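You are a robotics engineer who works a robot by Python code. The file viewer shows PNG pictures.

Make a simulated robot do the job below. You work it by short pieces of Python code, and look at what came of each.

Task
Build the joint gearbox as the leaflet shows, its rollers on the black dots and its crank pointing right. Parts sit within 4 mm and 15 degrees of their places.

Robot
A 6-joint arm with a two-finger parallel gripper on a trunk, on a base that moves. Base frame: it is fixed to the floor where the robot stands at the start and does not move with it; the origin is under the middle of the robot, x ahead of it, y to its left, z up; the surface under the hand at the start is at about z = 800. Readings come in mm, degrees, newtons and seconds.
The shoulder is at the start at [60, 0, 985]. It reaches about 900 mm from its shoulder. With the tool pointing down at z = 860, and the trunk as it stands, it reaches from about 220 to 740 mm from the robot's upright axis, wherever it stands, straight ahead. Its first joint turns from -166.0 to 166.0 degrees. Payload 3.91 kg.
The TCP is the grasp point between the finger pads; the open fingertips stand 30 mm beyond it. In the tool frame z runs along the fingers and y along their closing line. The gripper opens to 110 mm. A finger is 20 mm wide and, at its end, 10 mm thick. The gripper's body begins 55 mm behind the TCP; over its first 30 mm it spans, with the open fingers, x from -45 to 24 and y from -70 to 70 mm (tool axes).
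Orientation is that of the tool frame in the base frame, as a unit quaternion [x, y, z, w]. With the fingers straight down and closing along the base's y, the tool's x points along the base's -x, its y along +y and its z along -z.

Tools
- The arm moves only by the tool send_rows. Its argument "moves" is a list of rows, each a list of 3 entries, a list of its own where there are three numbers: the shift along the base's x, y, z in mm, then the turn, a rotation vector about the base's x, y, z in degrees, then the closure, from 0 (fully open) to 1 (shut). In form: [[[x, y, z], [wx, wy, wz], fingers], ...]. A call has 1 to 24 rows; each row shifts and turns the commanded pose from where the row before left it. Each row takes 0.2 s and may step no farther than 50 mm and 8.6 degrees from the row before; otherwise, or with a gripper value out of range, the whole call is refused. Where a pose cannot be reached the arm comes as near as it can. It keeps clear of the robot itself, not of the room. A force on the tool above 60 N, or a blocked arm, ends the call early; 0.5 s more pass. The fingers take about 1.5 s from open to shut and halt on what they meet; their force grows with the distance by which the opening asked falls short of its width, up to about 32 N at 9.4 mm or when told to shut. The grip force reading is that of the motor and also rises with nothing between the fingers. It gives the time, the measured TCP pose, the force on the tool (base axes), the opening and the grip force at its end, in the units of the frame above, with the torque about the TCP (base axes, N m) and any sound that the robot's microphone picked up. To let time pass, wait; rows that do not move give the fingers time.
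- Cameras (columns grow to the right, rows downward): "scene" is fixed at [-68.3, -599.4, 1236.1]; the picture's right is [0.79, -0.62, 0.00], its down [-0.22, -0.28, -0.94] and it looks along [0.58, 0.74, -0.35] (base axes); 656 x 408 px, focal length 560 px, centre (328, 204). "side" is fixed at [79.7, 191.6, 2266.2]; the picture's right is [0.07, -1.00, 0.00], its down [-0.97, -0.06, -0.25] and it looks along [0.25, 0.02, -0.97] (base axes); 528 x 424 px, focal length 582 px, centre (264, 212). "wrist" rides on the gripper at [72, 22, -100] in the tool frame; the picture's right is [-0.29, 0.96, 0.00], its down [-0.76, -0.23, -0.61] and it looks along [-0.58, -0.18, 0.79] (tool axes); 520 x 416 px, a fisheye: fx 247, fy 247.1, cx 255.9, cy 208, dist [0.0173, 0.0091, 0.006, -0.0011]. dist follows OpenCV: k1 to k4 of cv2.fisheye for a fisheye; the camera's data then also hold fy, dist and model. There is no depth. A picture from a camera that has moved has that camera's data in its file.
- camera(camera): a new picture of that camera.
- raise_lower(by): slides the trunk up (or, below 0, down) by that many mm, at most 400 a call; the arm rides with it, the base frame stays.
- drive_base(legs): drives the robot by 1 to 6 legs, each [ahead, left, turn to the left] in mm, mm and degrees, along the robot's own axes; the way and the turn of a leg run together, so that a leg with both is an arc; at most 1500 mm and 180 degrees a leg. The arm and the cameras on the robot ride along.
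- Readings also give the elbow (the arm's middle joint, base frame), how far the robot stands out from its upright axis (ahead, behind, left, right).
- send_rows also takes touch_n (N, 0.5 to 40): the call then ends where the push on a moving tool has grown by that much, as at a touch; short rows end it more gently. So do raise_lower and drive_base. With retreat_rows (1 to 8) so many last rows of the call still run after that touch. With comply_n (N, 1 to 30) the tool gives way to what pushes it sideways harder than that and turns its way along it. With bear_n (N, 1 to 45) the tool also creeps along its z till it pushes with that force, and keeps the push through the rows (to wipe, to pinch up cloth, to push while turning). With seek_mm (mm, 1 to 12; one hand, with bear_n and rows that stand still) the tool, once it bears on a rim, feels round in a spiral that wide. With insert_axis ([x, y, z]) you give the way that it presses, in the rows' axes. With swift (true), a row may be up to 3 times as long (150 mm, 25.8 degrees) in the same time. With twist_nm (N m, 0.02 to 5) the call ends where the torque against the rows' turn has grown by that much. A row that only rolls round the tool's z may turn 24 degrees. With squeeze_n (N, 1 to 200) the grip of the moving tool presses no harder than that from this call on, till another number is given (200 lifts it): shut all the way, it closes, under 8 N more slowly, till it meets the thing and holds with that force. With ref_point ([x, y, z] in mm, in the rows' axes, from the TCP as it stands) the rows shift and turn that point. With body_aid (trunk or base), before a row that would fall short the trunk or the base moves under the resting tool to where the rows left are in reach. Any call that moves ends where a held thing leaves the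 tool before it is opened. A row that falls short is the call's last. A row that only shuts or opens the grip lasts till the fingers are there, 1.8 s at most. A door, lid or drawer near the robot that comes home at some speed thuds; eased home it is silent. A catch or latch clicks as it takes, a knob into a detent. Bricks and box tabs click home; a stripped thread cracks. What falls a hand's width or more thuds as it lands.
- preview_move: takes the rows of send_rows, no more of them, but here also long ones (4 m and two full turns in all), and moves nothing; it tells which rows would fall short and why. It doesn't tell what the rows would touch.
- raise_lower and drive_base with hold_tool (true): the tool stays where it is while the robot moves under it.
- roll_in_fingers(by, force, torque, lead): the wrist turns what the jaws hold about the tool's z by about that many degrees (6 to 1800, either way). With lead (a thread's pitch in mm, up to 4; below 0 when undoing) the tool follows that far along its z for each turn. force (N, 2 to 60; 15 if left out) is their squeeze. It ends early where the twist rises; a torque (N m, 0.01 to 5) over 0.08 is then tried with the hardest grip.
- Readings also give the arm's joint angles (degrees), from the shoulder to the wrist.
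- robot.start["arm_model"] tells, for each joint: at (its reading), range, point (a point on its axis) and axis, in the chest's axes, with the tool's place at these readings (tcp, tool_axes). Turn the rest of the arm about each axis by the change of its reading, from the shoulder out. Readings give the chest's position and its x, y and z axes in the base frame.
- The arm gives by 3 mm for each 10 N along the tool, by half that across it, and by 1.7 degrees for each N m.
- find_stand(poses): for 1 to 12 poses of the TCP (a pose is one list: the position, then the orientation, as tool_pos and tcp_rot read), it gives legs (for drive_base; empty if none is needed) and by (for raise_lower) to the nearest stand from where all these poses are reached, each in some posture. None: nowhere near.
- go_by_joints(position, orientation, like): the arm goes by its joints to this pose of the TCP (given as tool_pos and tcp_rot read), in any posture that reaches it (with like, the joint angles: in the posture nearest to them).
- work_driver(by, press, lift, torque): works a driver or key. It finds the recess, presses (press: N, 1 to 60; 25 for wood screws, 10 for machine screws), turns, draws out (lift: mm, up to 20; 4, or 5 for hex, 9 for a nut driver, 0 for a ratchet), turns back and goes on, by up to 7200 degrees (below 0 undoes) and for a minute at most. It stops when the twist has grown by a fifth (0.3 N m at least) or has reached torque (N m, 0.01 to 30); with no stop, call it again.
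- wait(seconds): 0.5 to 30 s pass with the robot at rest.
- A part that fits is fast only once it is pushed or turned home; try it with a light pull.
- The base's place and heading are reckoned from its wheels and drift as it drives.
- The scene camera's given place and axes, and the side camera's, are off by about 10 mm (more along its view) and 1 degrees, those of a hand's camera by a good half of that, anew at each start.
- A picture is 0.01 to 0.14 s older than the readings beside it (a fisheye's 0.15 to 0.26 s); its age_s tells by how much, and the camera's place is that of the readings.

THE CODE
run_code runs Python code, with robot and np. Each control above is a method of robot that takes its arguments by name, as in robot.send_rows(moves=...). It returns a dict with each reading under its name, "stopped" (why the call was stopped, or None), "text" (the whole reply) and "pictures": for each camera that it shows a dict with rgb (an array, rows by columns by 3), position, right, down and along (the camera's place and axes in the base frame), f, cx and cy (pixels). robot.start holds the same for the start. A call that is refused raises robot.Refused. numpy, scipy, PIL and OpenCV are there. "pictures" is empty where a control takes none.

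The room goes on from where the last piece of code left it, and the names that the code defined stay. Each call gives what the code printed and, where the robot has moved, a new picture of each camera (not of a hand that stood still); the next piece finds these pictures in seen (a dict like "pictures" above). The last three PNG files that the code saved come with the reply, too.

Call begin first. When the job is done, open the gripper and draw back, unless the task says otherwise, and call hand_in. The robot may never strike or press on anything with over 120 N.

Request:
begin()

```text
The code runs in /workdir/runs/start0.
clock: 0.0
tool_pos: [384.7, 101.9, 1082.2]
tcp_rot: [0.001, 1.0, 0.001, 0.0]
contact_force: [0.1, 0.3, -0.5]
torque: [-0.02, 0.0, 0.01]
grip_width: 110.1
finger_force: 0.1
joint angles: [-17.3, 6.1, 0.0, 89.7, 0.0, 84.2, 17.3]
elbow: [66.5, 5.3, 1349.5]
trunk travel left (down, up): [-425.0, 165.0]
robot x, y, heading: [1.2, 2.4, -0.2]
stands out: [433.0, 296.0, 296.0, 296.0]
chest position: [2.0, 0.1, 984.6]
chest axes: [[1.0, 0.0, -0.0002], [0.0, 1.0, -0.0006], [0.0002, 0.0006, 1.0]]
at 0 s; pictures: scene, wrist, side
```

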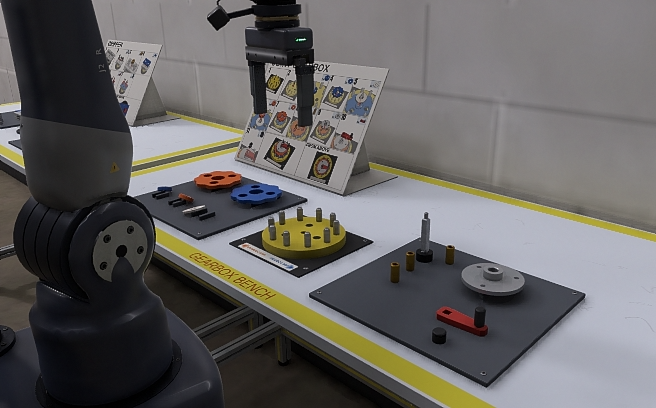

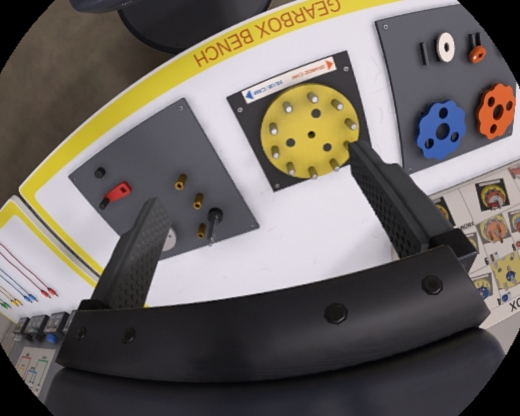

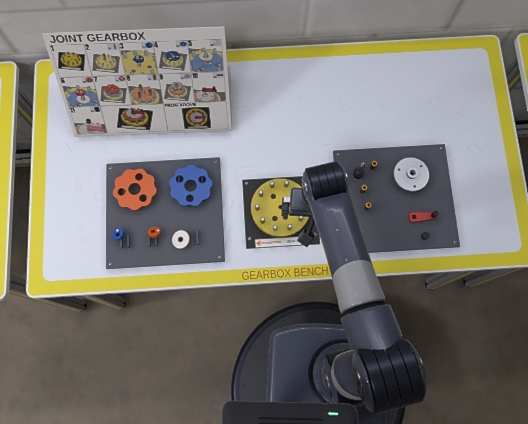

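```python
import json, os
from PIL import Image
s=robot.start
for k,v in s.items():
    if k!='pictures': print(k, v)
for k,p in s['pictures'].items():
    print(k,{a:b for a,b in p.items() if a!='rgb'})
def up(rgb,box=None,sc=3,name='a.png'):
    im=Image.fromarray(rgb)
    if box: im=im.crop(box)
    im=im.resize((int(im.width*sc),int(im.height*sc)),Image.LANCZOS)
    im.save(name)
up(s['pictures']['side']['rgb'],(30,20,250,150),6,'a.png')
up(s['pictures']['scene']['rgb'],(220,50,400,200),7,'b.png')
up(s['pictures']['side']['rgb'],(90,130,470,290),4,'c.png')
print(os.listdir('.'))
```

```text
stopped None
text clock: 0.0
tool_pos: [384.7, 101.9, 1082.2]
tcp_rot: [0.001, 1.0, 0.001, 0.0]
contact_force: [0.1, 0.3, -0.5]
torque: [-0.02, 0.0, 0.01]
grip_width: 110.1
finger_force: 0.1
joint angles: [-17.3, 6.1, 0.0, 89.7, 0.0, 84.2, 17.3]
elbow: [66.5, 5.3, 1349.5]
trunk travel left (down, up): [-425.0, 165.0]
robot x, y, heading: [1.2, 2.4, -0.2]
stands out: [433.0, 296.0, 296.0, 296.0]
chest position: [2.0, 0.1, 984.6]
chest axes: [[1.0, 0.0, -0.0002], [0.0, 1.0, -0.0006], [0.0002, 0.0006, 1.0]]
clock 0.0
tool_pos [384.7, 101.9, 1082.2]
tcp_rot [0.001, 1.0, 0.001, 0.0]
contact_force [0.1, 0.3, -0.5]
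torque [-0.02, 0.0, 0.01]
grip_width 110.1
finger_force 0.1
joint angles [-17.3, 6.1, 0.0, 89.7, 0.0, 84.2, 17.3]
elbow [66.5, 5.3, 1349.5]
trunk travel left (down, up) [-425.0, 165.0]
robot x, y, heading [1.2, 2.4, -0.2]
stands out [433.0, 296.0, 296.0, 296.0]
chest position [2.0, 0.1, 984.6]
chest axes [[1.0, 0.0, -0.0002], [0.0, 1.0, -0.0006], [0.0002, 0.0006, 1.0]]
arm_model {'at': [-17.29, 6.06, 0.0, 89.7, 0.0, 84.24, 17.29], 'range': [[-164.0, 164.0], [-84.0, 118.0], [0.0, 0.0], [2.0, 152.0], [-164.0, 164.0], [-115.0, 115.0], [-172.0, 172.0]], 'point': [[59.8, -0.5, -165.5], [59.8, -0.6, 0.2], [70.8, 2.8, 108.8], [67.9, 1.7, 365.3], [167.2, 32.7, 324.7], [384.2, 100.2, 301.9], [384.3, 100.3, 231.9]], 'axis': [[0.0002, 0.0006, -1.0], [-0.2972, 0.9548, 0.0005], [0.0, 0.0, 0.0], [-0.2972, 0.9548, 0.0005], [0.95, 0.2958, -0.1], [-0.2972, 0.9548, 0.0004], [0.0003, 0.0006, -1.0]], 'slides': [False, False, False, False, False, False, False], 'tcp': [384.3, 100.4, 96.9], 'tool_axes': [[-1.0, -0.0001, -0.0003], [-0.0001, 1.0, 0.0006], [0.0003, 0.0006, -1.0]]}
scene {'position': array([ -68.3, -599.4, 1236.1]), 'right': array([ 0.7877, -0.6161,  0.    ]), 'down': array([-0.2184, -0.2792, -0.9351]), 'along': array([ 0.5761,  0.7365, -0.3545]), 'f': 560.5, 'cx': 328.0, 'cy': 204.0, 'age_s': 0.05}
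wrist {'position': array([ 313.7,  122.8, 1179. ]), 'right': array([ 2.884e-01,  9.575e-01, -8.000e-04]), 'down': array([ 0.761 , -0.2288,  0.6071]), 'along': array([ 0.5811, -0.1758, -0.7946]), 'f': 247.0, 'cx': 255.9, 'cy': 208.0, 'fy': 247.1, 'dist': array([ 0.0173,  0.0091,  0.006 , -0.0011]), 'model': 'fisheye', 'age_s': 0.222}
side {'position': array([  79.7,  191.6, 2266.2]), 'right': array([ 0.066 , -0.9978,  0.    ]), 'down': array([-0.9665, -0.0639, -0.2486]), 'along': array([ 0.2481,  0.0164, -0.9686]), 'f': 582.5, 'cx': 264.0, 'cy': 212.0, 'age_s': 0.054}
['now.json', '.link', '.new', 'a.png', '.mark', 'c.png', '.shown', 'printed.txt', 'pics', 'b.png']
at 0 s; pictures: a.png, b.png, c.png
```

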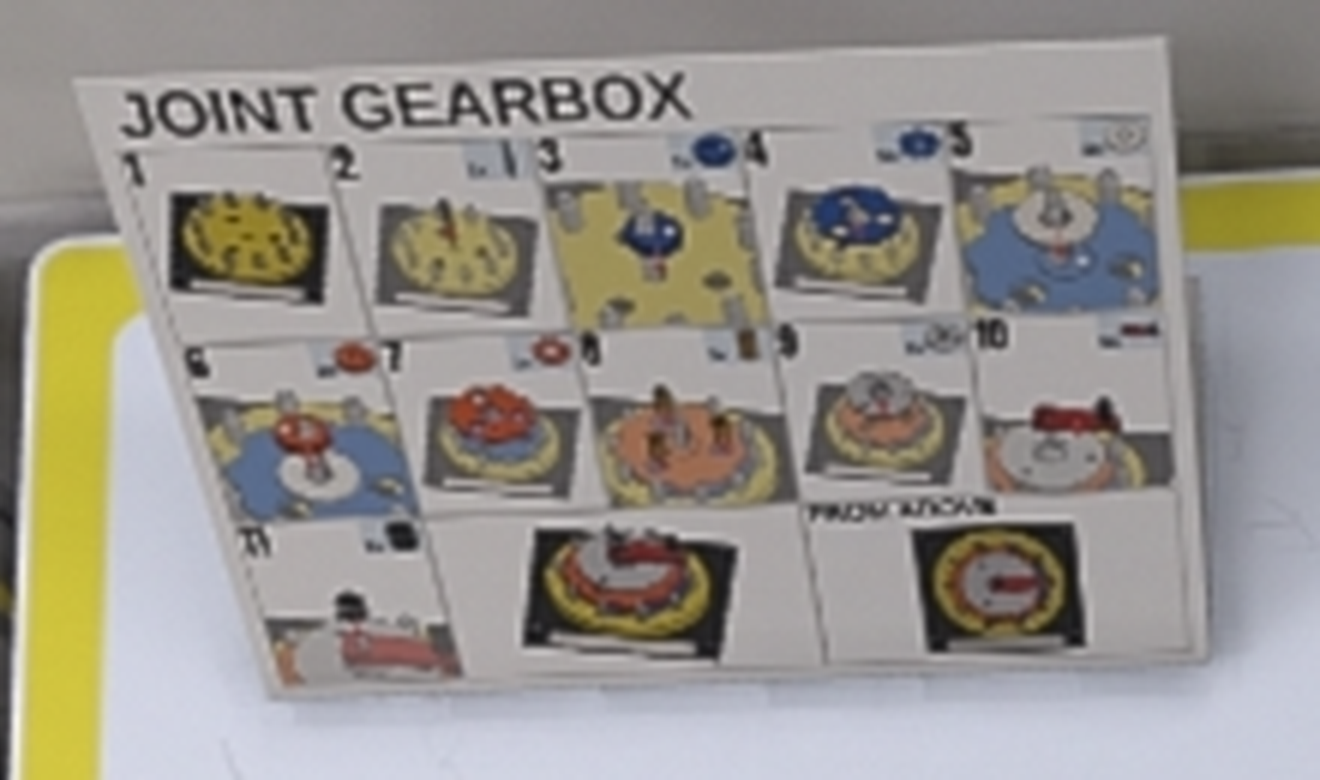

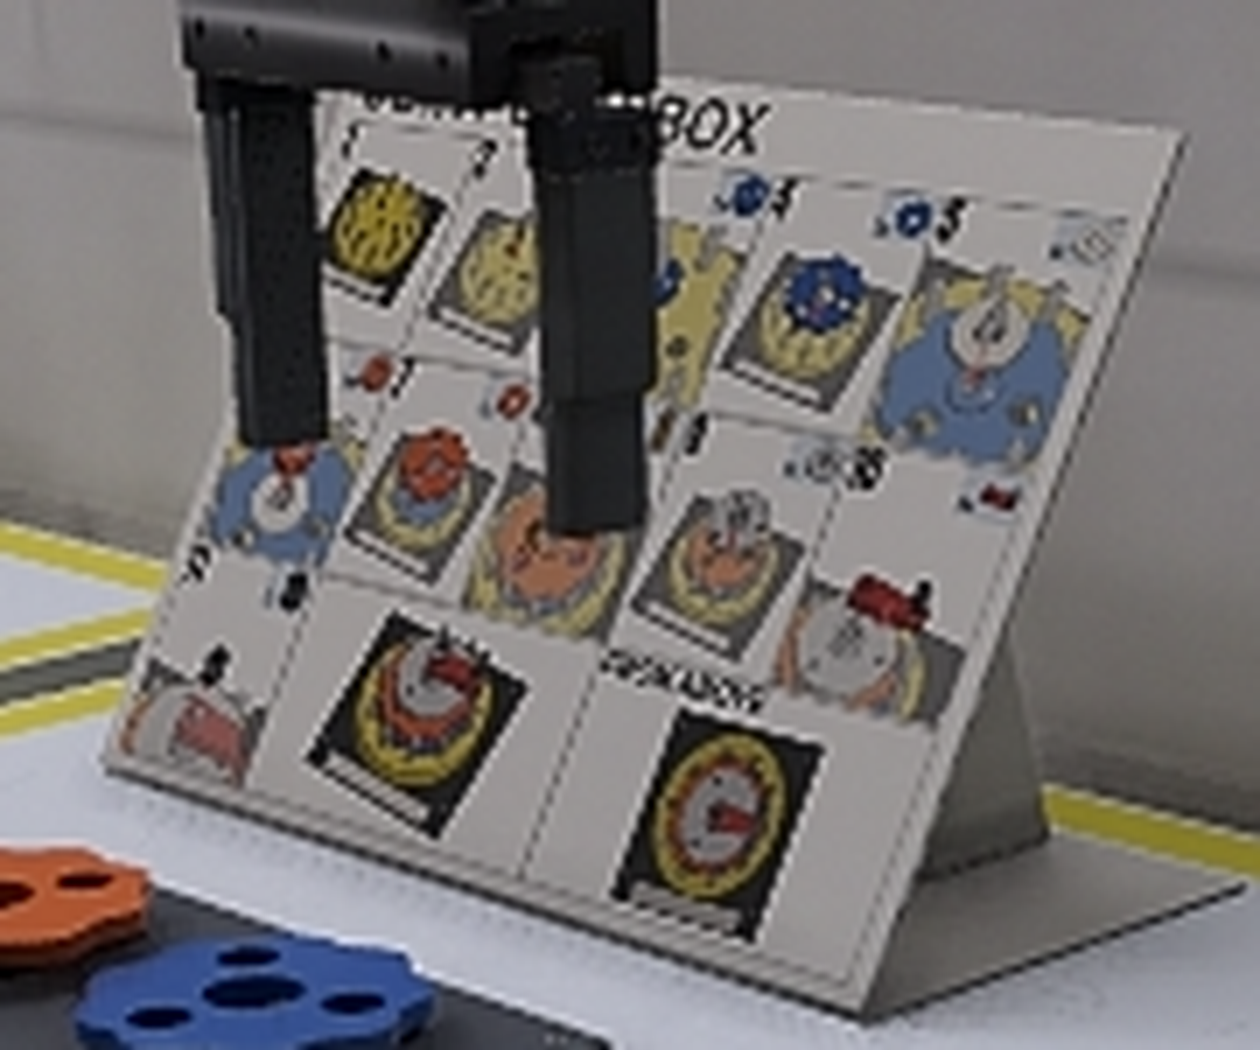

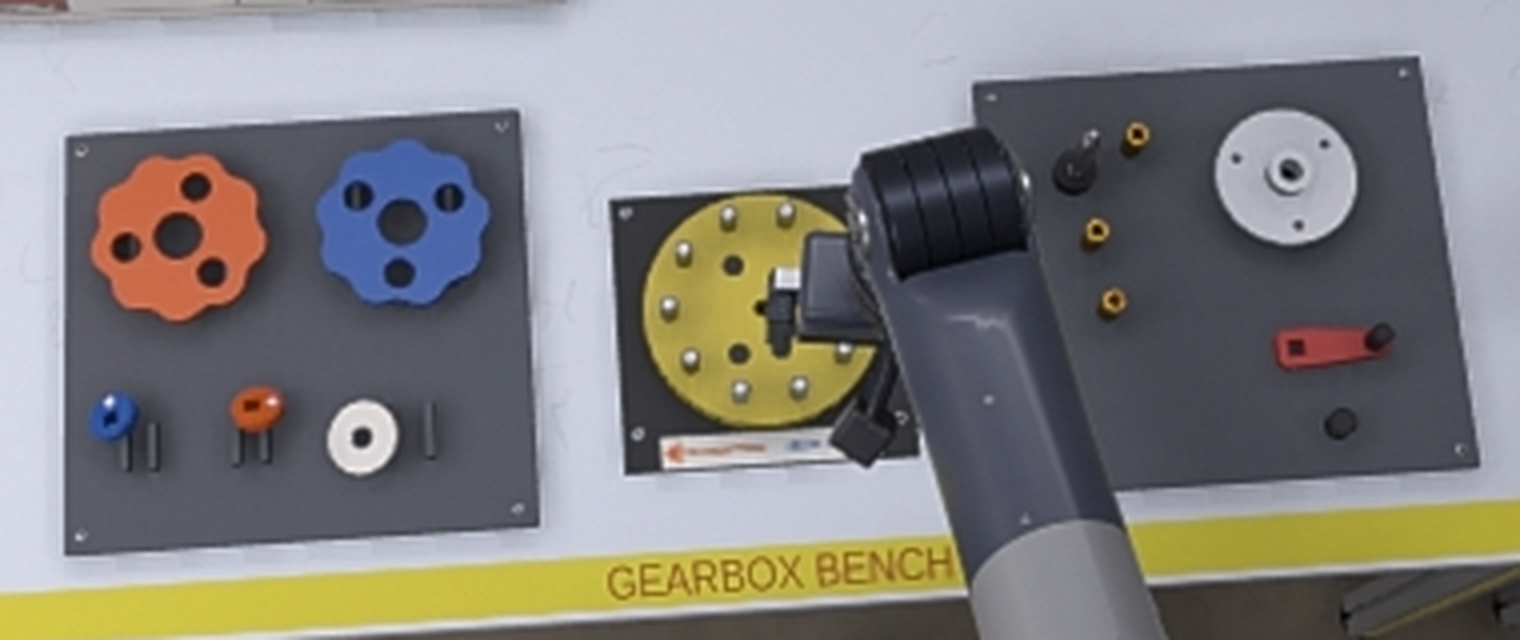

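```python
lib = r'''
import numpy as np, cv2
from PIL import Image, ImageDraw
from scipy.spatial.transform import Rotation as Rot
np.set_printoptions(precision=2,suppress=True,linewidth=150)
def up(rgb,box=None,sc=3,name='a.png',grid=None,gam=1.0):
    if gam!=1.0: rgb=(255*(rgb/255.)**gam).astype(np.uint8)
    im=Image.fromarray(rgb)
    if box is None: box=(0,0,im.width,im.height)
    box=tuple(int(b) for b in box)
    im=im.crop(box)
    im=im.resize((int(im.width*sc),int(im.height*sc)),Image.BICUBIC)
    if grid:
        d=ImageDraw.Draw(im)
        for x in range((box[0]//grid+1)*grid,box[2],grid):
            X=(x-box[0]+.5)*sc; d.line([X,0,X,8],fill=(255,0,0)); d.text((X+2,8),str(x),fill=(255,0,0))
            for y in range((box[1]//grid+1)*grid,box[3],grid):
                Y=(y-box[1]+.5)*sc; d.ellipse([X-1,Y-1,X+1,Y+1],fill=(0,255,0))
        for y in range((box[1]//grid+1)*grid,box[3],grid):
            Y=(y-box[1]+.5)*sc; d.line([0,Y,8,Y],fill=(255,0,0)); d.text((10,Y-5),str(y),fill=(255,0,0))
    if name: im.save(name)
    return im
def camR(p): return np.array([p['right'],p['down'],p['along']]).T
def ray(p,uv):
    uv=np.atleast_2d(np.array(uv,float))
    x=(uv[:,0]-p['cx'])/p['f']; y=(uv[:,1]-p['cy'])/p.get('fy',p['f'])
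    if p.get('model')=='fisheye':
        k=p['dist']; td=np.hypot(x,y); t=td.copy()
        for _ in range(12):
            f=t*(1+k[0]*t**2+k[1]*t**4+k[2]*t**6+k[3]*t**8)-td
            df=1+3*k[0]*t**2+5*k[1]*t**4+7*k[2]*t**6+9*k[3]*t**8
            t=t-f/df
        s=np.sin(t)/np.maximum(td,1e-9)
        d=np.stack([x*s,y*s,np.cos(t)],1)
    else:
        d=np.stack([x,y,np.ones_like(x)],1); d/=np.linalg.norm(d,axis=1)[:,None]
    return d@camR(p).T
def proj(p,P):
    P=np.atleast_2d(np.array(P,float)); c=(P-p['position'])@camR(p)
    if p.get('model')=='fisheye':
        k=p['dist']; r=np.hypot(c[:,0],c[:,1]); t=np.arctan2(r,c[:,2])
        td=t*(1+k[0]*t**2+k[1]*t**4+k[2]*t**6+k[3]*t**8); s=td/np.maximum(r,1e-9)
        return np.stack([p['cx']+p['f']*c[:,0]*s,p['cy']+p['fy']*c[:,1]*s],1)
    return np.stack([p['cx']+p['f']*c[:,0]/c[:,2],p['cy']+p['f']*c[:,1]/c[:,2]],1)
def onz(p,uv,z):
    d=ray(p,uv); t=(z-p['position'][2])/d[:,2]
    return p['position']+d*t[:,None]
def tri(obs):
    A=np.zeros((3,3)); b=np.zeros(3); L=[]
    for p,uv in obs:
        d=ray(p,uv)[0]; M=np.eye(3)-np.outer(d,d); A+=M; b+=M@p['position']; L.append((M,p['position']))
    X=np.linalg.solve(A,b)
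    return X,[round(float(np.linalg.norm(M@(X-o))),2) for M,o in L]
def plane_img(p,o,ex,ey,w,h,res):
    # o = top-left corner, ex = right, ey = down ; mm per px res
    xs=(np.arange(int(w/res))+.5)*res; ys=(np.arange(int(h/res))+.5)*res
    X,Y=np.meshgrid(xs,ys)
    P=np.array(o)+X.reshape(-1,1)*np.array(ex)+Y.reshape(-1,1)*np.array(ey)
    uv=proj(p,P).reshape(len(ys),len(xs),2).astype(np.float32)
    return cv2.remap(p['rgb'],uv[...,0],uv[...,1],cv2.INTER_CUBIC)
def ortho(p,c,z,half=60,res=0.15,name=None,grid=10,gam=1.0,marks=None):
    # top view: up = +x, left = +y
    img=plane_img(p,[c[0]+half,c[1]+half,z],[0,-1,0],[-1,0,0],2*half,2*half,res)
    if gam!=1.0: img=(255*(img/255.)**gam).astype(np.uint8)
    im=Image.fromarray(img); d=ImageDraw.Draw(im)
    f=lambda x,y:((c[1]+half-y)/res,(c[0]+half-x)/res)
    if grid:
        gx=np.arange(np.ceil((c[0]-half)/grid)*grid,c[0]+half,grid); gy=np.arange(np.ceil((c[1]-half)/grid)*grid,c[1]+half,grid)
        for x in gx:
            d.text((2,f(x,0)[1]-5),str(int(x)),fill=(255,0,0))
            for y in gy:
                u,v=f(x,y); d.ellipse([u-1,v-1,u+1,v+1],fill=(0,255,0))
        for y in gy: d.text((f(0,y)[0]-8,2),str(int(y)),fill=(255,0,0))
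    for m in (marks or []):
        u,v=f(m[0],m[1]); r=m[2]/res if len(m)>2 else 2
        d.ellipse([u-r,v-r,u+r,v+r],outline=(255,0,255))
    if name: im.save(name)
    return im
def hcat(ims,name=None):
    W=sum(i.width for i in ims); H=max(i.height for i in ims); o=Image.new('RGB',(W,H)); x=0
    for i in ims: o.paste(i,(x,0)); x+=i.width
    if name: o.save(name)
    return o
def vcat(ims,name=None):
    W=max(i.width for i in ims); H=sum(i.height for i in ims); o=Image.new('RGB',(W,H)); y=0
    for i in ims: o.paste(i,(0,y)); y+=i.height
    if name: o.save(name)
    return o
'''
open('lib.py','w').write(lib); exec(lib)
S=s['pictures']['side']; C=s['pictures']['scene']
print(onz(S,[(231,130),(75,136)],800))
print(tri([(S,(231,130)),(C,(343,196))]), tri([(S,(75,136)),(C,(235,160))]), tri([(S,(224,26)),(C,(389,68.5))]))
for n,uv in dict(base=(280,207),od=(134.5,189),bd=(190.5,185.5),bc=(118.5,234),oc=(154,232),w=(180.5,239),shaft=(358,173),r1=(374,164),r2=(364,188),r3=(368,205),top=(411,174),crank=(420,216),nut=(425,236)).items():
    print(n,onz(S,uv,812))
print(os.listdir('pics'))
```

```text
[[677.14 320.26 800.  ]
 [632.23 737.39 800.  ]]
(array([681.94, 316.22, 804.41]), [7.22, 7.22]) (array([639.75, 734.51, 800.12]), [7.93, 7.93]) (array([ 825.83,  329.87, 1072.72]), [5.41, 5.41])
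base [[468.22 175.86 812.  ]]
od [[491.62 556.75 812.  ]]
bd [[510.73 412.19 812.  ]]
bc [[369.82 582.99 812.  ]]
oc [[380.99 493.16 812.  ]]
w [[367.3  423.75 812.  ]]
shaft [[573.82 -22.78 812.  ]]
r1 [[601.5  -64.17 812.  ]]
r2 [[533.78 -39.44 812.  ]]
r3 [[488.57 -50.83 812.  ]]
top [[ 580.23 -161.48  812.  ]]
crank [[ 468.07 -184.96  812.  ]]
nut [[ 416.23 -197.66  812.  ]]
['001_scene.png', '000_scene.png', '000_wrist.json', '000_scene.json', '001_wrist.json', '001_side.png', '001_side.json', '001_wrist.png', '000_wrist.png', '000_side.json', '001_scene.json', '000_side.png']
at 0 s; pictures: none, as the robot has not moved
```

```python
lib2 = r'''
R0=np.array([[-1,0,0],[0,1,0],[0,0,-1.]])
def Rz(a): return Rot.from_euler('z',a,degrees=True).as_matrix()
def Ry(a): return Rot.from_euler('y',a,degrees=True).as_matrix()
def Rx(a): return Rot.from_euler('x',a,degrees=True).as_matrix()
def RD(yaw=0,tilt=0): return Rz(yaw)@Ry(-tilt)@R0
ST={'r':None,'g':0.0}
def upd(r):
    ST['r']=r; return r
def pos(): return np.array(ST['r']['tool_pos'],float)
def rot(): return Rot.from_quat(ST['r']['tcp_rot']).as_matrix()
def yaw():
    M=rot()@R0.T; return np.degrees(np.arctan2(M[1,0],M[0,0]))
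def rep(t=''):
    r=ST['r']; M=rot()
    print(t,'t',r['clock'],'pos',pos(),'yaw %.1f'%yaw(),'lean',np.degrees(M[:2,2]),'F',r['contact_force'],'T',r['torque'],'w',r['grip_width'],'ff',r['finger_force'],'stop',r['stopped'],[l for l in r['text'].split('\n') if any(w in l.lower() for w in('sound','heard','short','click','thud'))])
def mkrows(dp,dw,g,step=45,astep=8):
    n=int(max(1,np.ceil(np.linalg.norm(dp)/step),np.ceil(np.linalg.norm(dw)/astep)))
    return [[[float(x) for x in np.array(dp)/n],[float(x) for x in np.array(dw)/n],float(g)] for _ in range(n)]
def send(rows,**k):
    for i in range(0,len(rows),24):
        r=upd(robot.send_rows(moves=rows[i:i+24],**k))
        if r['stopped']: break
    return r
def rowsto(p=None,R=None,g=None,step=45,astep=8):
    dp=np.zeros(3) if p is None else np.array(p,float)-pos()
    dw=np.zeros(3) if R is None else Rot.from_matrix(R@rot().T).as_rotvec(degrees=True)
    return mkrows(dp,dw,ST['g'] if g is None else g,step,astep)
def go(p=None,R=None,g=None,step=45,astep=8,fix=0,**k):
    if g is not None: ST['g']=g
    r=send(rowsto(p,R,g,step,astep),**k)
    if r['stopped']: rep('STOPPED'); return r
    for _ in range(fix):
        if np.linalg.norm(np.array(p)-pos())<0.15: break
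        r=send(rowsto(p,R),**k)
    return r
def rel(dp,dw=(0,0,0),step=45,astep=8,**k):
    return send(mkrows(dp,dw,ST['g'],step,astep),**k)
def grip(g,**k):
    ST['g']=g; return send([[[0,0,0],[0,0,0],float(g)]],**k)
def gw(w): return float(np.clip(1-w/110.,0,1))
SH={}
def shot(name=None,cam='wrist'):
    r=robot.camera(camera=cam); p=r['pictures'][cam]
    if 'tool_pos' in r: ST['r']=r
    p=dict(p); p['tp']=pos(); p['tR']=rot()
    if name: SH[name]=p
    return p
'''
open('lib2.py','w').write(lib2); exec(lib2)
upd(robot.drive_base(legs=[[-20,170,0]])); print(ST['r']['text'])
BR=np.array([680,318,802.]); BL=np.array([636,736,800.]); TR=np.array([826,330,1073.])
lx=(BR-BL)/np.linalg.norm(BR-BL); lu=(TR-BR); lu-=lx*(lu@lx); lu/=np.linalg.norm(lu); ln=np.cross(lx,lu); print(lx,lu,ln)
def leafpose(a,b,d,tilt=40):
    R=RD(6+12,tilt)
    R=RD(6,tilt)
    cam=BL+a*lx+b*lu+d*ln
    tcp=cam-R@np.array([72,22,-100.])
    tips=[tcp+R@np.array([x,y,30]) for x in(-10,10) for y in(-65,65)]+[tcp+R@np.array([x,y,z]) for x in(-45,24) for y in(-70,70) for z in (-55,-85)]
    return tcp,R,min((t-BL)@ln for t in tips),cam
for a in (80,210,340):
    for b in (150,230):
        tcp,R,cl,cam=leafpose(a,b,185); print(a,b,tcp,cl,cam)
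        dp=tcp-pos(); dw=Rot.from_matrix(R@rot().T).as_rotvec(degrees=True)
        print(robot.preview_move(moves=[[list(dp),list(dw),0]])['text'][:300])
```

```text
clock: 1.7
tool_pos: [364.0, 271.5, 1080.1]
tcp_rot: [0.002, 1.0, 0.0, 0.0]
contact_force: [-0.4, -0.2, -0.2]
torque: [-0.05, 0.05, 0.02]
grip_width: 110.1
finger_force: 0.1
joint angles: [-17.3, 6.0, 0.0, 89.8, -0.1, 84.2, 17.3]
elbow: [46.2, 177.0, 1348.5]
trunk travel left (down, up): [-425.0, 165.0]
robot x, y, heading: [-20.9, 174.1, -0.4]
stands out: [433.0, 296.0, 296.0, 296.0]
chest position: [-22.1, 173.3, 984.0]
chest axes: [[1.0, -0.0045, -0.0002], [0.0045, 1.0, -0.0007], [0.0002, 0.0007, 1.0]]
[ 0.1  -0.99  0.  ] [0.47 0.05 0.88] [-0.88 -0.09  0.48]
80 150 [674.41 638.51 989.98] 33.75299088329836 [ 553.34  647.91 1020.3 ]
every row is in reach
80 230 [ 712.21  642.83 1060.35] 33.75299088329834 [ 591.13  652.22 1090.68]
would fall short: row 1 (row 1: joint 3 at its end (1 is at the shoulder); short by 68.0 mm and 6.0 degrees; no clear posture reaches the last pose from here; it does with the base 100.0 mm ahead and 0.0 to the left and the trunk moved by 150.0; with body_aid the robot looks for a place from which t
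210 150 [688.02 509.23 990.59] 33.75299088329831 [ 566.94  518.63 1020.92]
every row is in reach
210 230 [ 725.82  513.55 1060.97] 33.75299088329828 [ 604.74  522.94 1091.3 ]
every row is in reach
340 150 [701.63 379.95 991.21] 33.75299088329839 [ 580.55  389.34 1021.54]
every row is in reach
340 230 [ 739.43  384.26 1061.59] 33.75299088329835 [ 618.35  393.66 1091.91]
every row is in reach
at 2 s; pictures: scene, wrist, side
```

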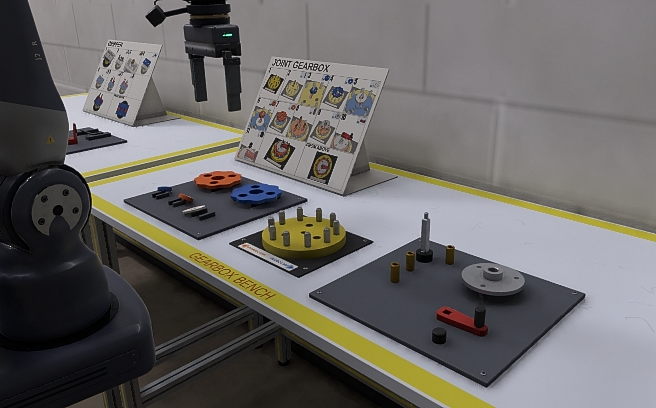

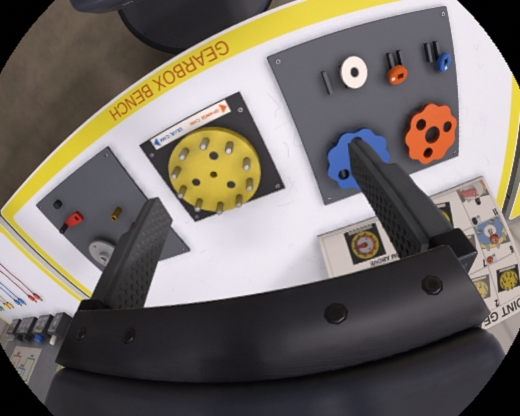

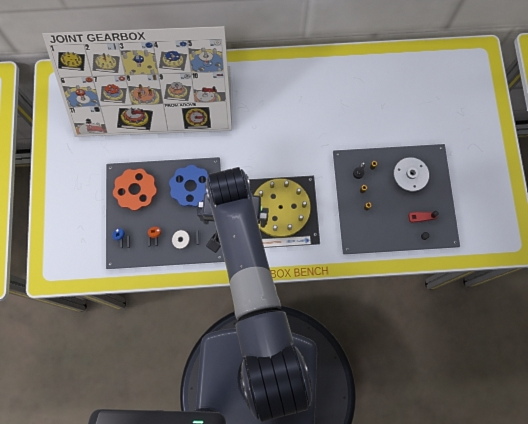

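```python
tcp,R,cl,cam=leafpose(210,170,205)
go([540,480,1060],R); rep()
go(tcp,R); rep()
p=shot('L1')
img=plane_img(p,BL+320*lu-10*lx,lx,-lu,440,340,0.3); Image.fromarray(img).save('a.png')
```

```text
t 4.3 pos [ 537.8  481.3 1058.8] yaw 5.7 lean [36.42  3.66] F [0.0, 0.1, -0.2] T [0.0, -0.03, 0.02] w 110.1 ff 0.0 stop None []
 t 6.3 pos [ 679.9  507.7 1019.7] yaw 6.4 lean [36.85  4.09] F [0.2, -0.1, 0.6] T [0.04, 0.01, -0.02] w 110.1 ff 0.1 stop None []
at 6 s; pictures: scene, wrist, side, a.png
```

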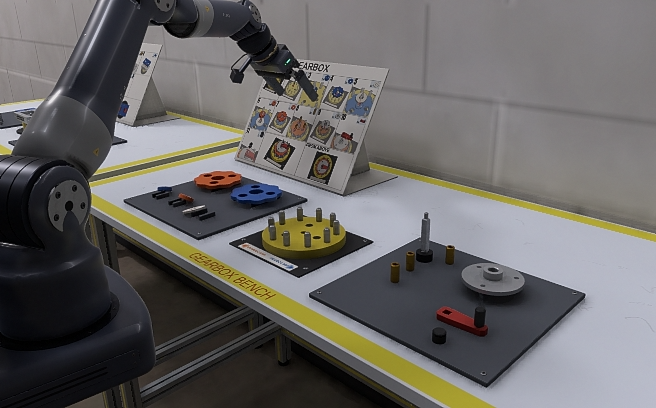

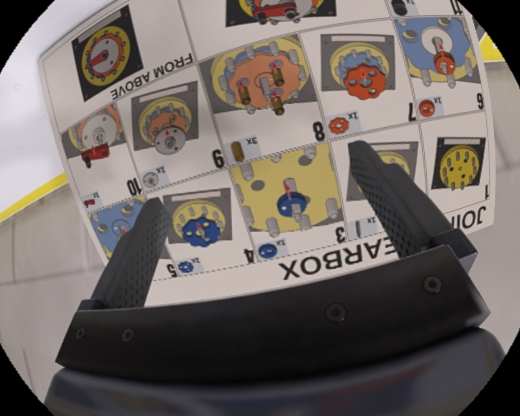

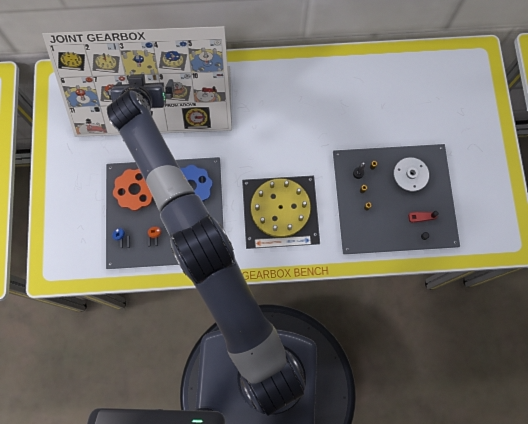

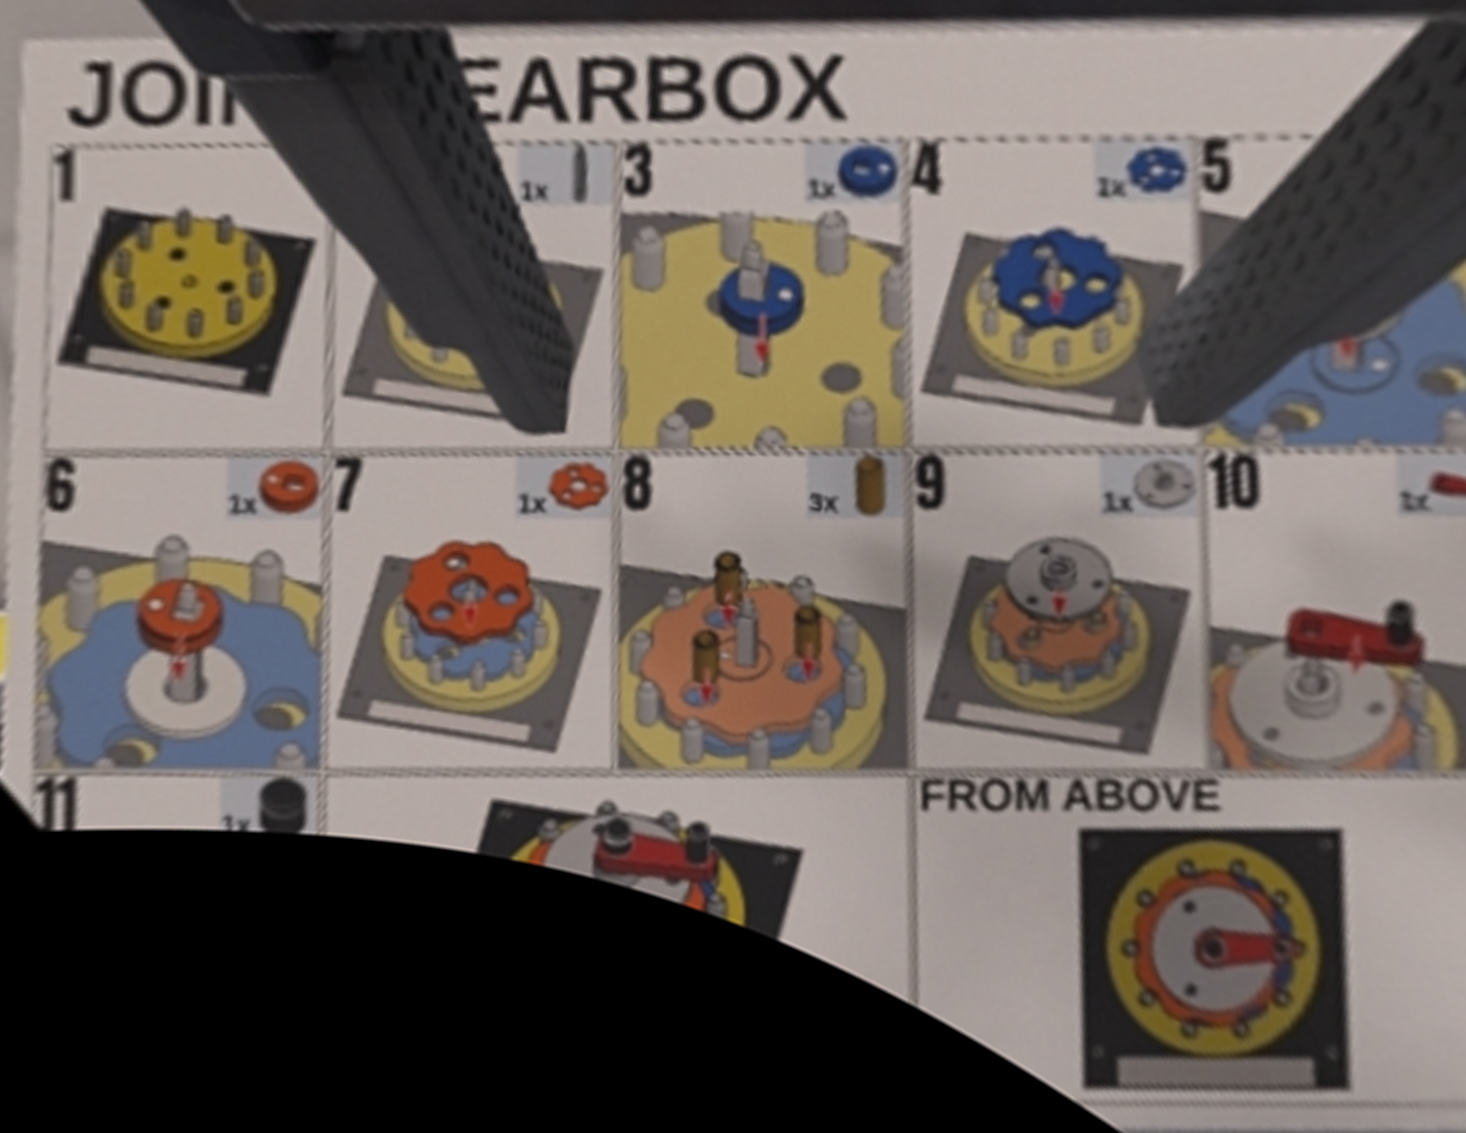

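```python
def lview(a,b,d,name,ca,cb,w=260,h=200):
    tcp,R,cl,cam=leafpose(a,b,d); go(tcp,R); rep(name)
    p=shot(name)
    Image.fromarray(plane_img(p,BL+(cb+h/2)*lu+(ca-w/2)*lx,lx,-lu,w,h,0.2)).save(name+'.png')
lview(120,195,200,'L2',130,200)
lview(350,195,195,'L3',320,200)
lview(130,90,195,'L4',140,100)
```

```text
L2 t 7.3 pos [ 686.9  600.6 1038.5] yaw 5.9 lean [36.58  3.6 ] F [0.5, 0.0, 0.3] T [0.01, -0.02, -0.02] w 110.1 ff 0.0 stop None []
L3 t 9.0 pos [ 717.   372.3 1033.3] yaw 5.9 lean [36.47  4.06] F [0.0, -0.2, 0.2] T [0.01, 0.02, 0.0] w 110.1 ff 0.1 stop None []
L4 t 10.6 pos [641.1 581.6 942.8] yaw 5.9 lean [36.88  3.36] F [0.6, -0.6, -0.1] T [-0.01, 0.01, 0.02] w 110.1 ff 0.0 stop None []
at 11 s; pictures: scene, wrist, side, L2.png, L3.png, L4.png
```

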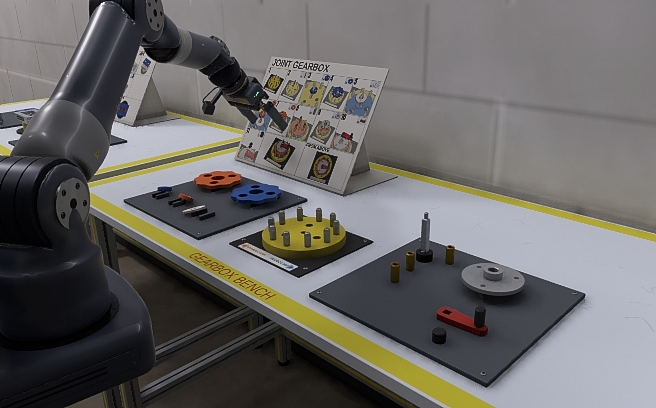

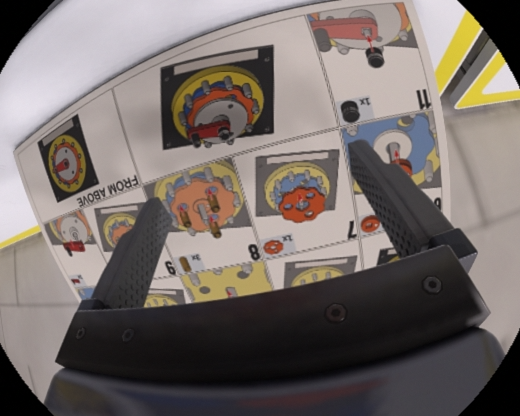

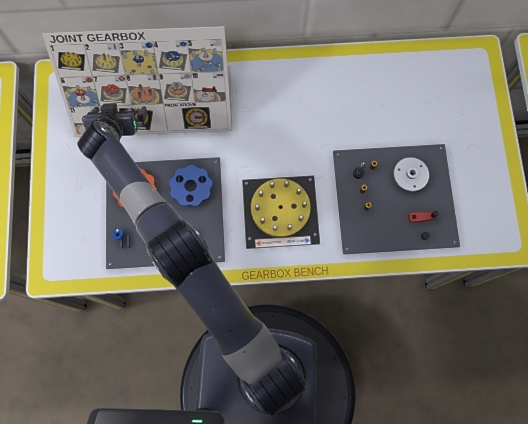

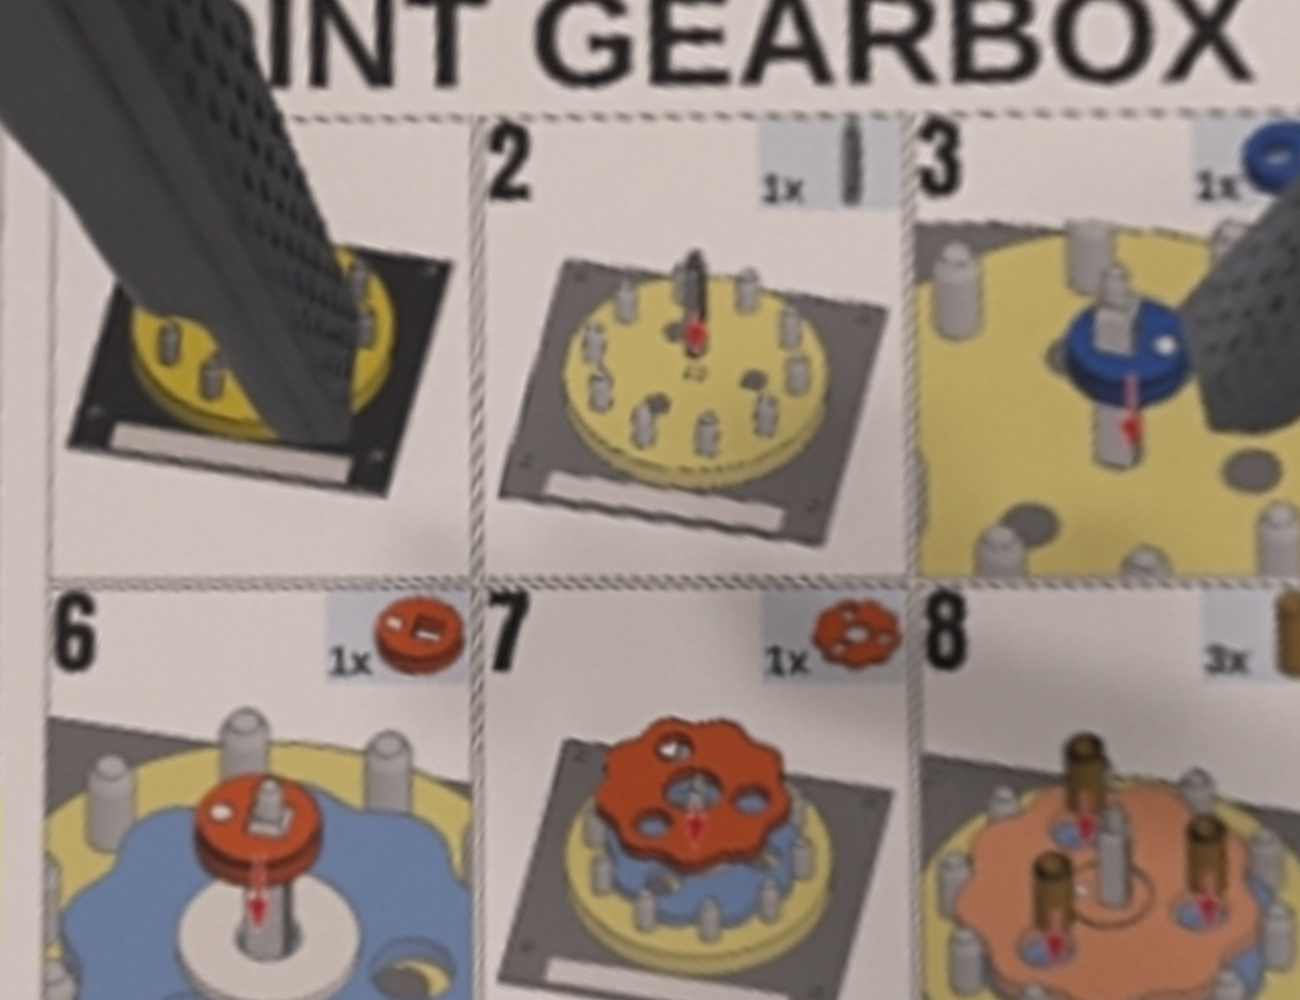

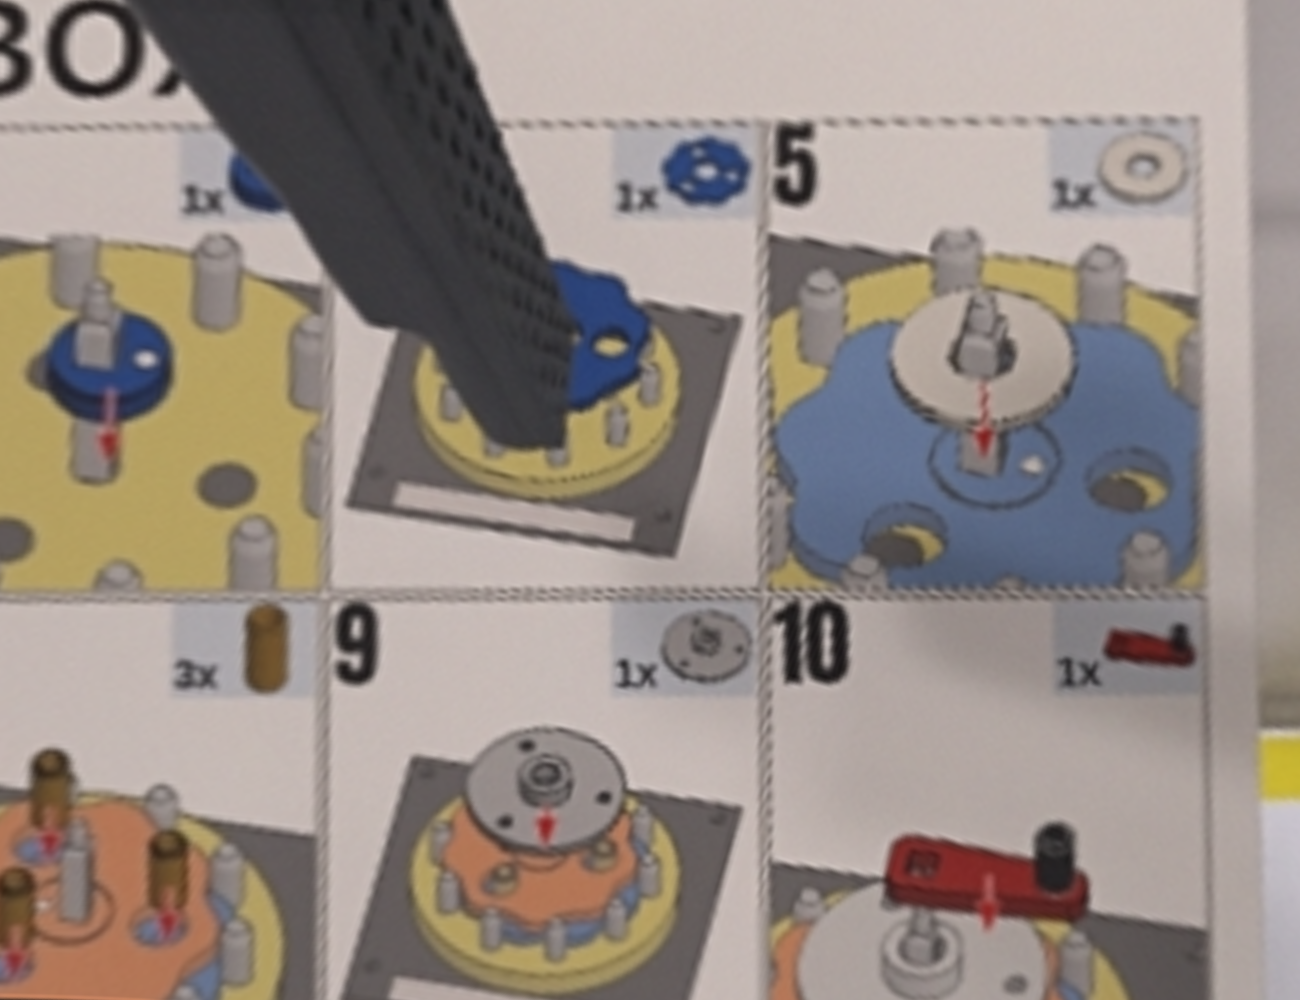

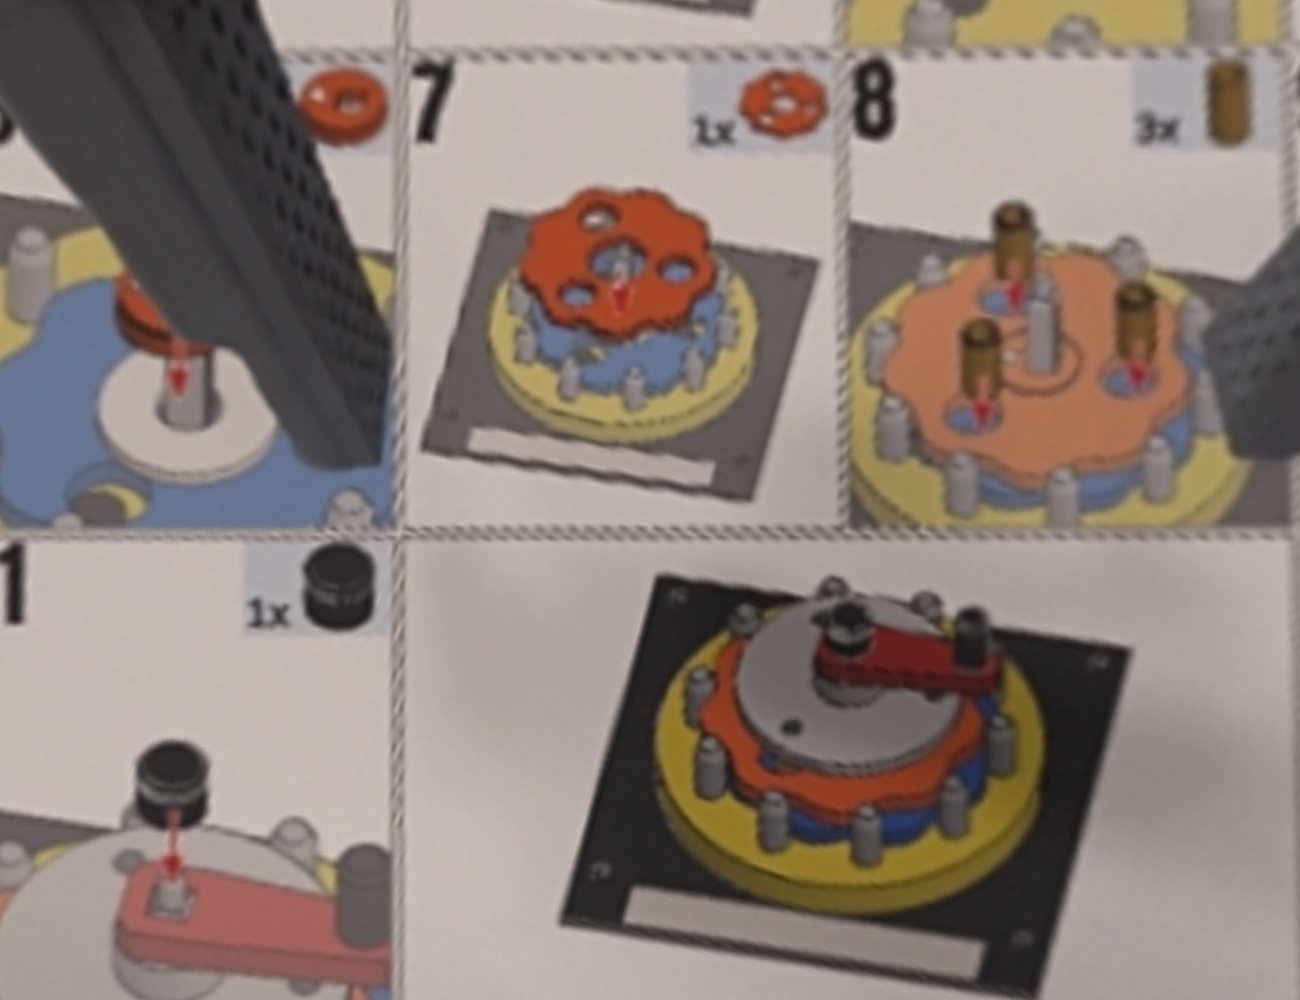

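```python
go([540,520,1000],RD(6,30)); go([440,500,940],RD(6,0)); rep()
p=shot('T1'); up(p['rgb'],None,2.5,'a.png',grid=50)
go([490,175,930],RD(6,0)); rep()
p=shot('B1'); up(p['rgb'],None,2.5,'b.png',grid=50)
go([490,100,1000]); go([540,-110,1000]); go([540,-110,960]);rep()
p=shot('R1'); up(p['rgb'],None,2.5,'c.png',grid=50)
```

```text
t 13.3 pos [438.2 502.5 941.8] yaw 6.1 lean [-0.1  -0.23] F [0.1, 1.0, -0.1] T [-0.03, -0.01, -0.01] w 110.1 ff 0.0 stop None []
 t 16.0 pos [490.9 174.5 933.9] yaw 6.2 lean [-0.35  0.1 ] F [0.9, -0.1, 1.0] T [0.01, 0.0, 0.01] w 110.1 ff 0.0 stop None []
 t 19.3 pos [ 538.3 -112.4  959.3] yaw 6.1 lean [-0.12  0.11] F [-0.3, -0.2, -0.4] T [0.02, -0.04, -0.01] w 110.1 ff 0.0 stop None []
at 19 s; pictures: scene, wrist, side, a.png, b.png, c.png
```

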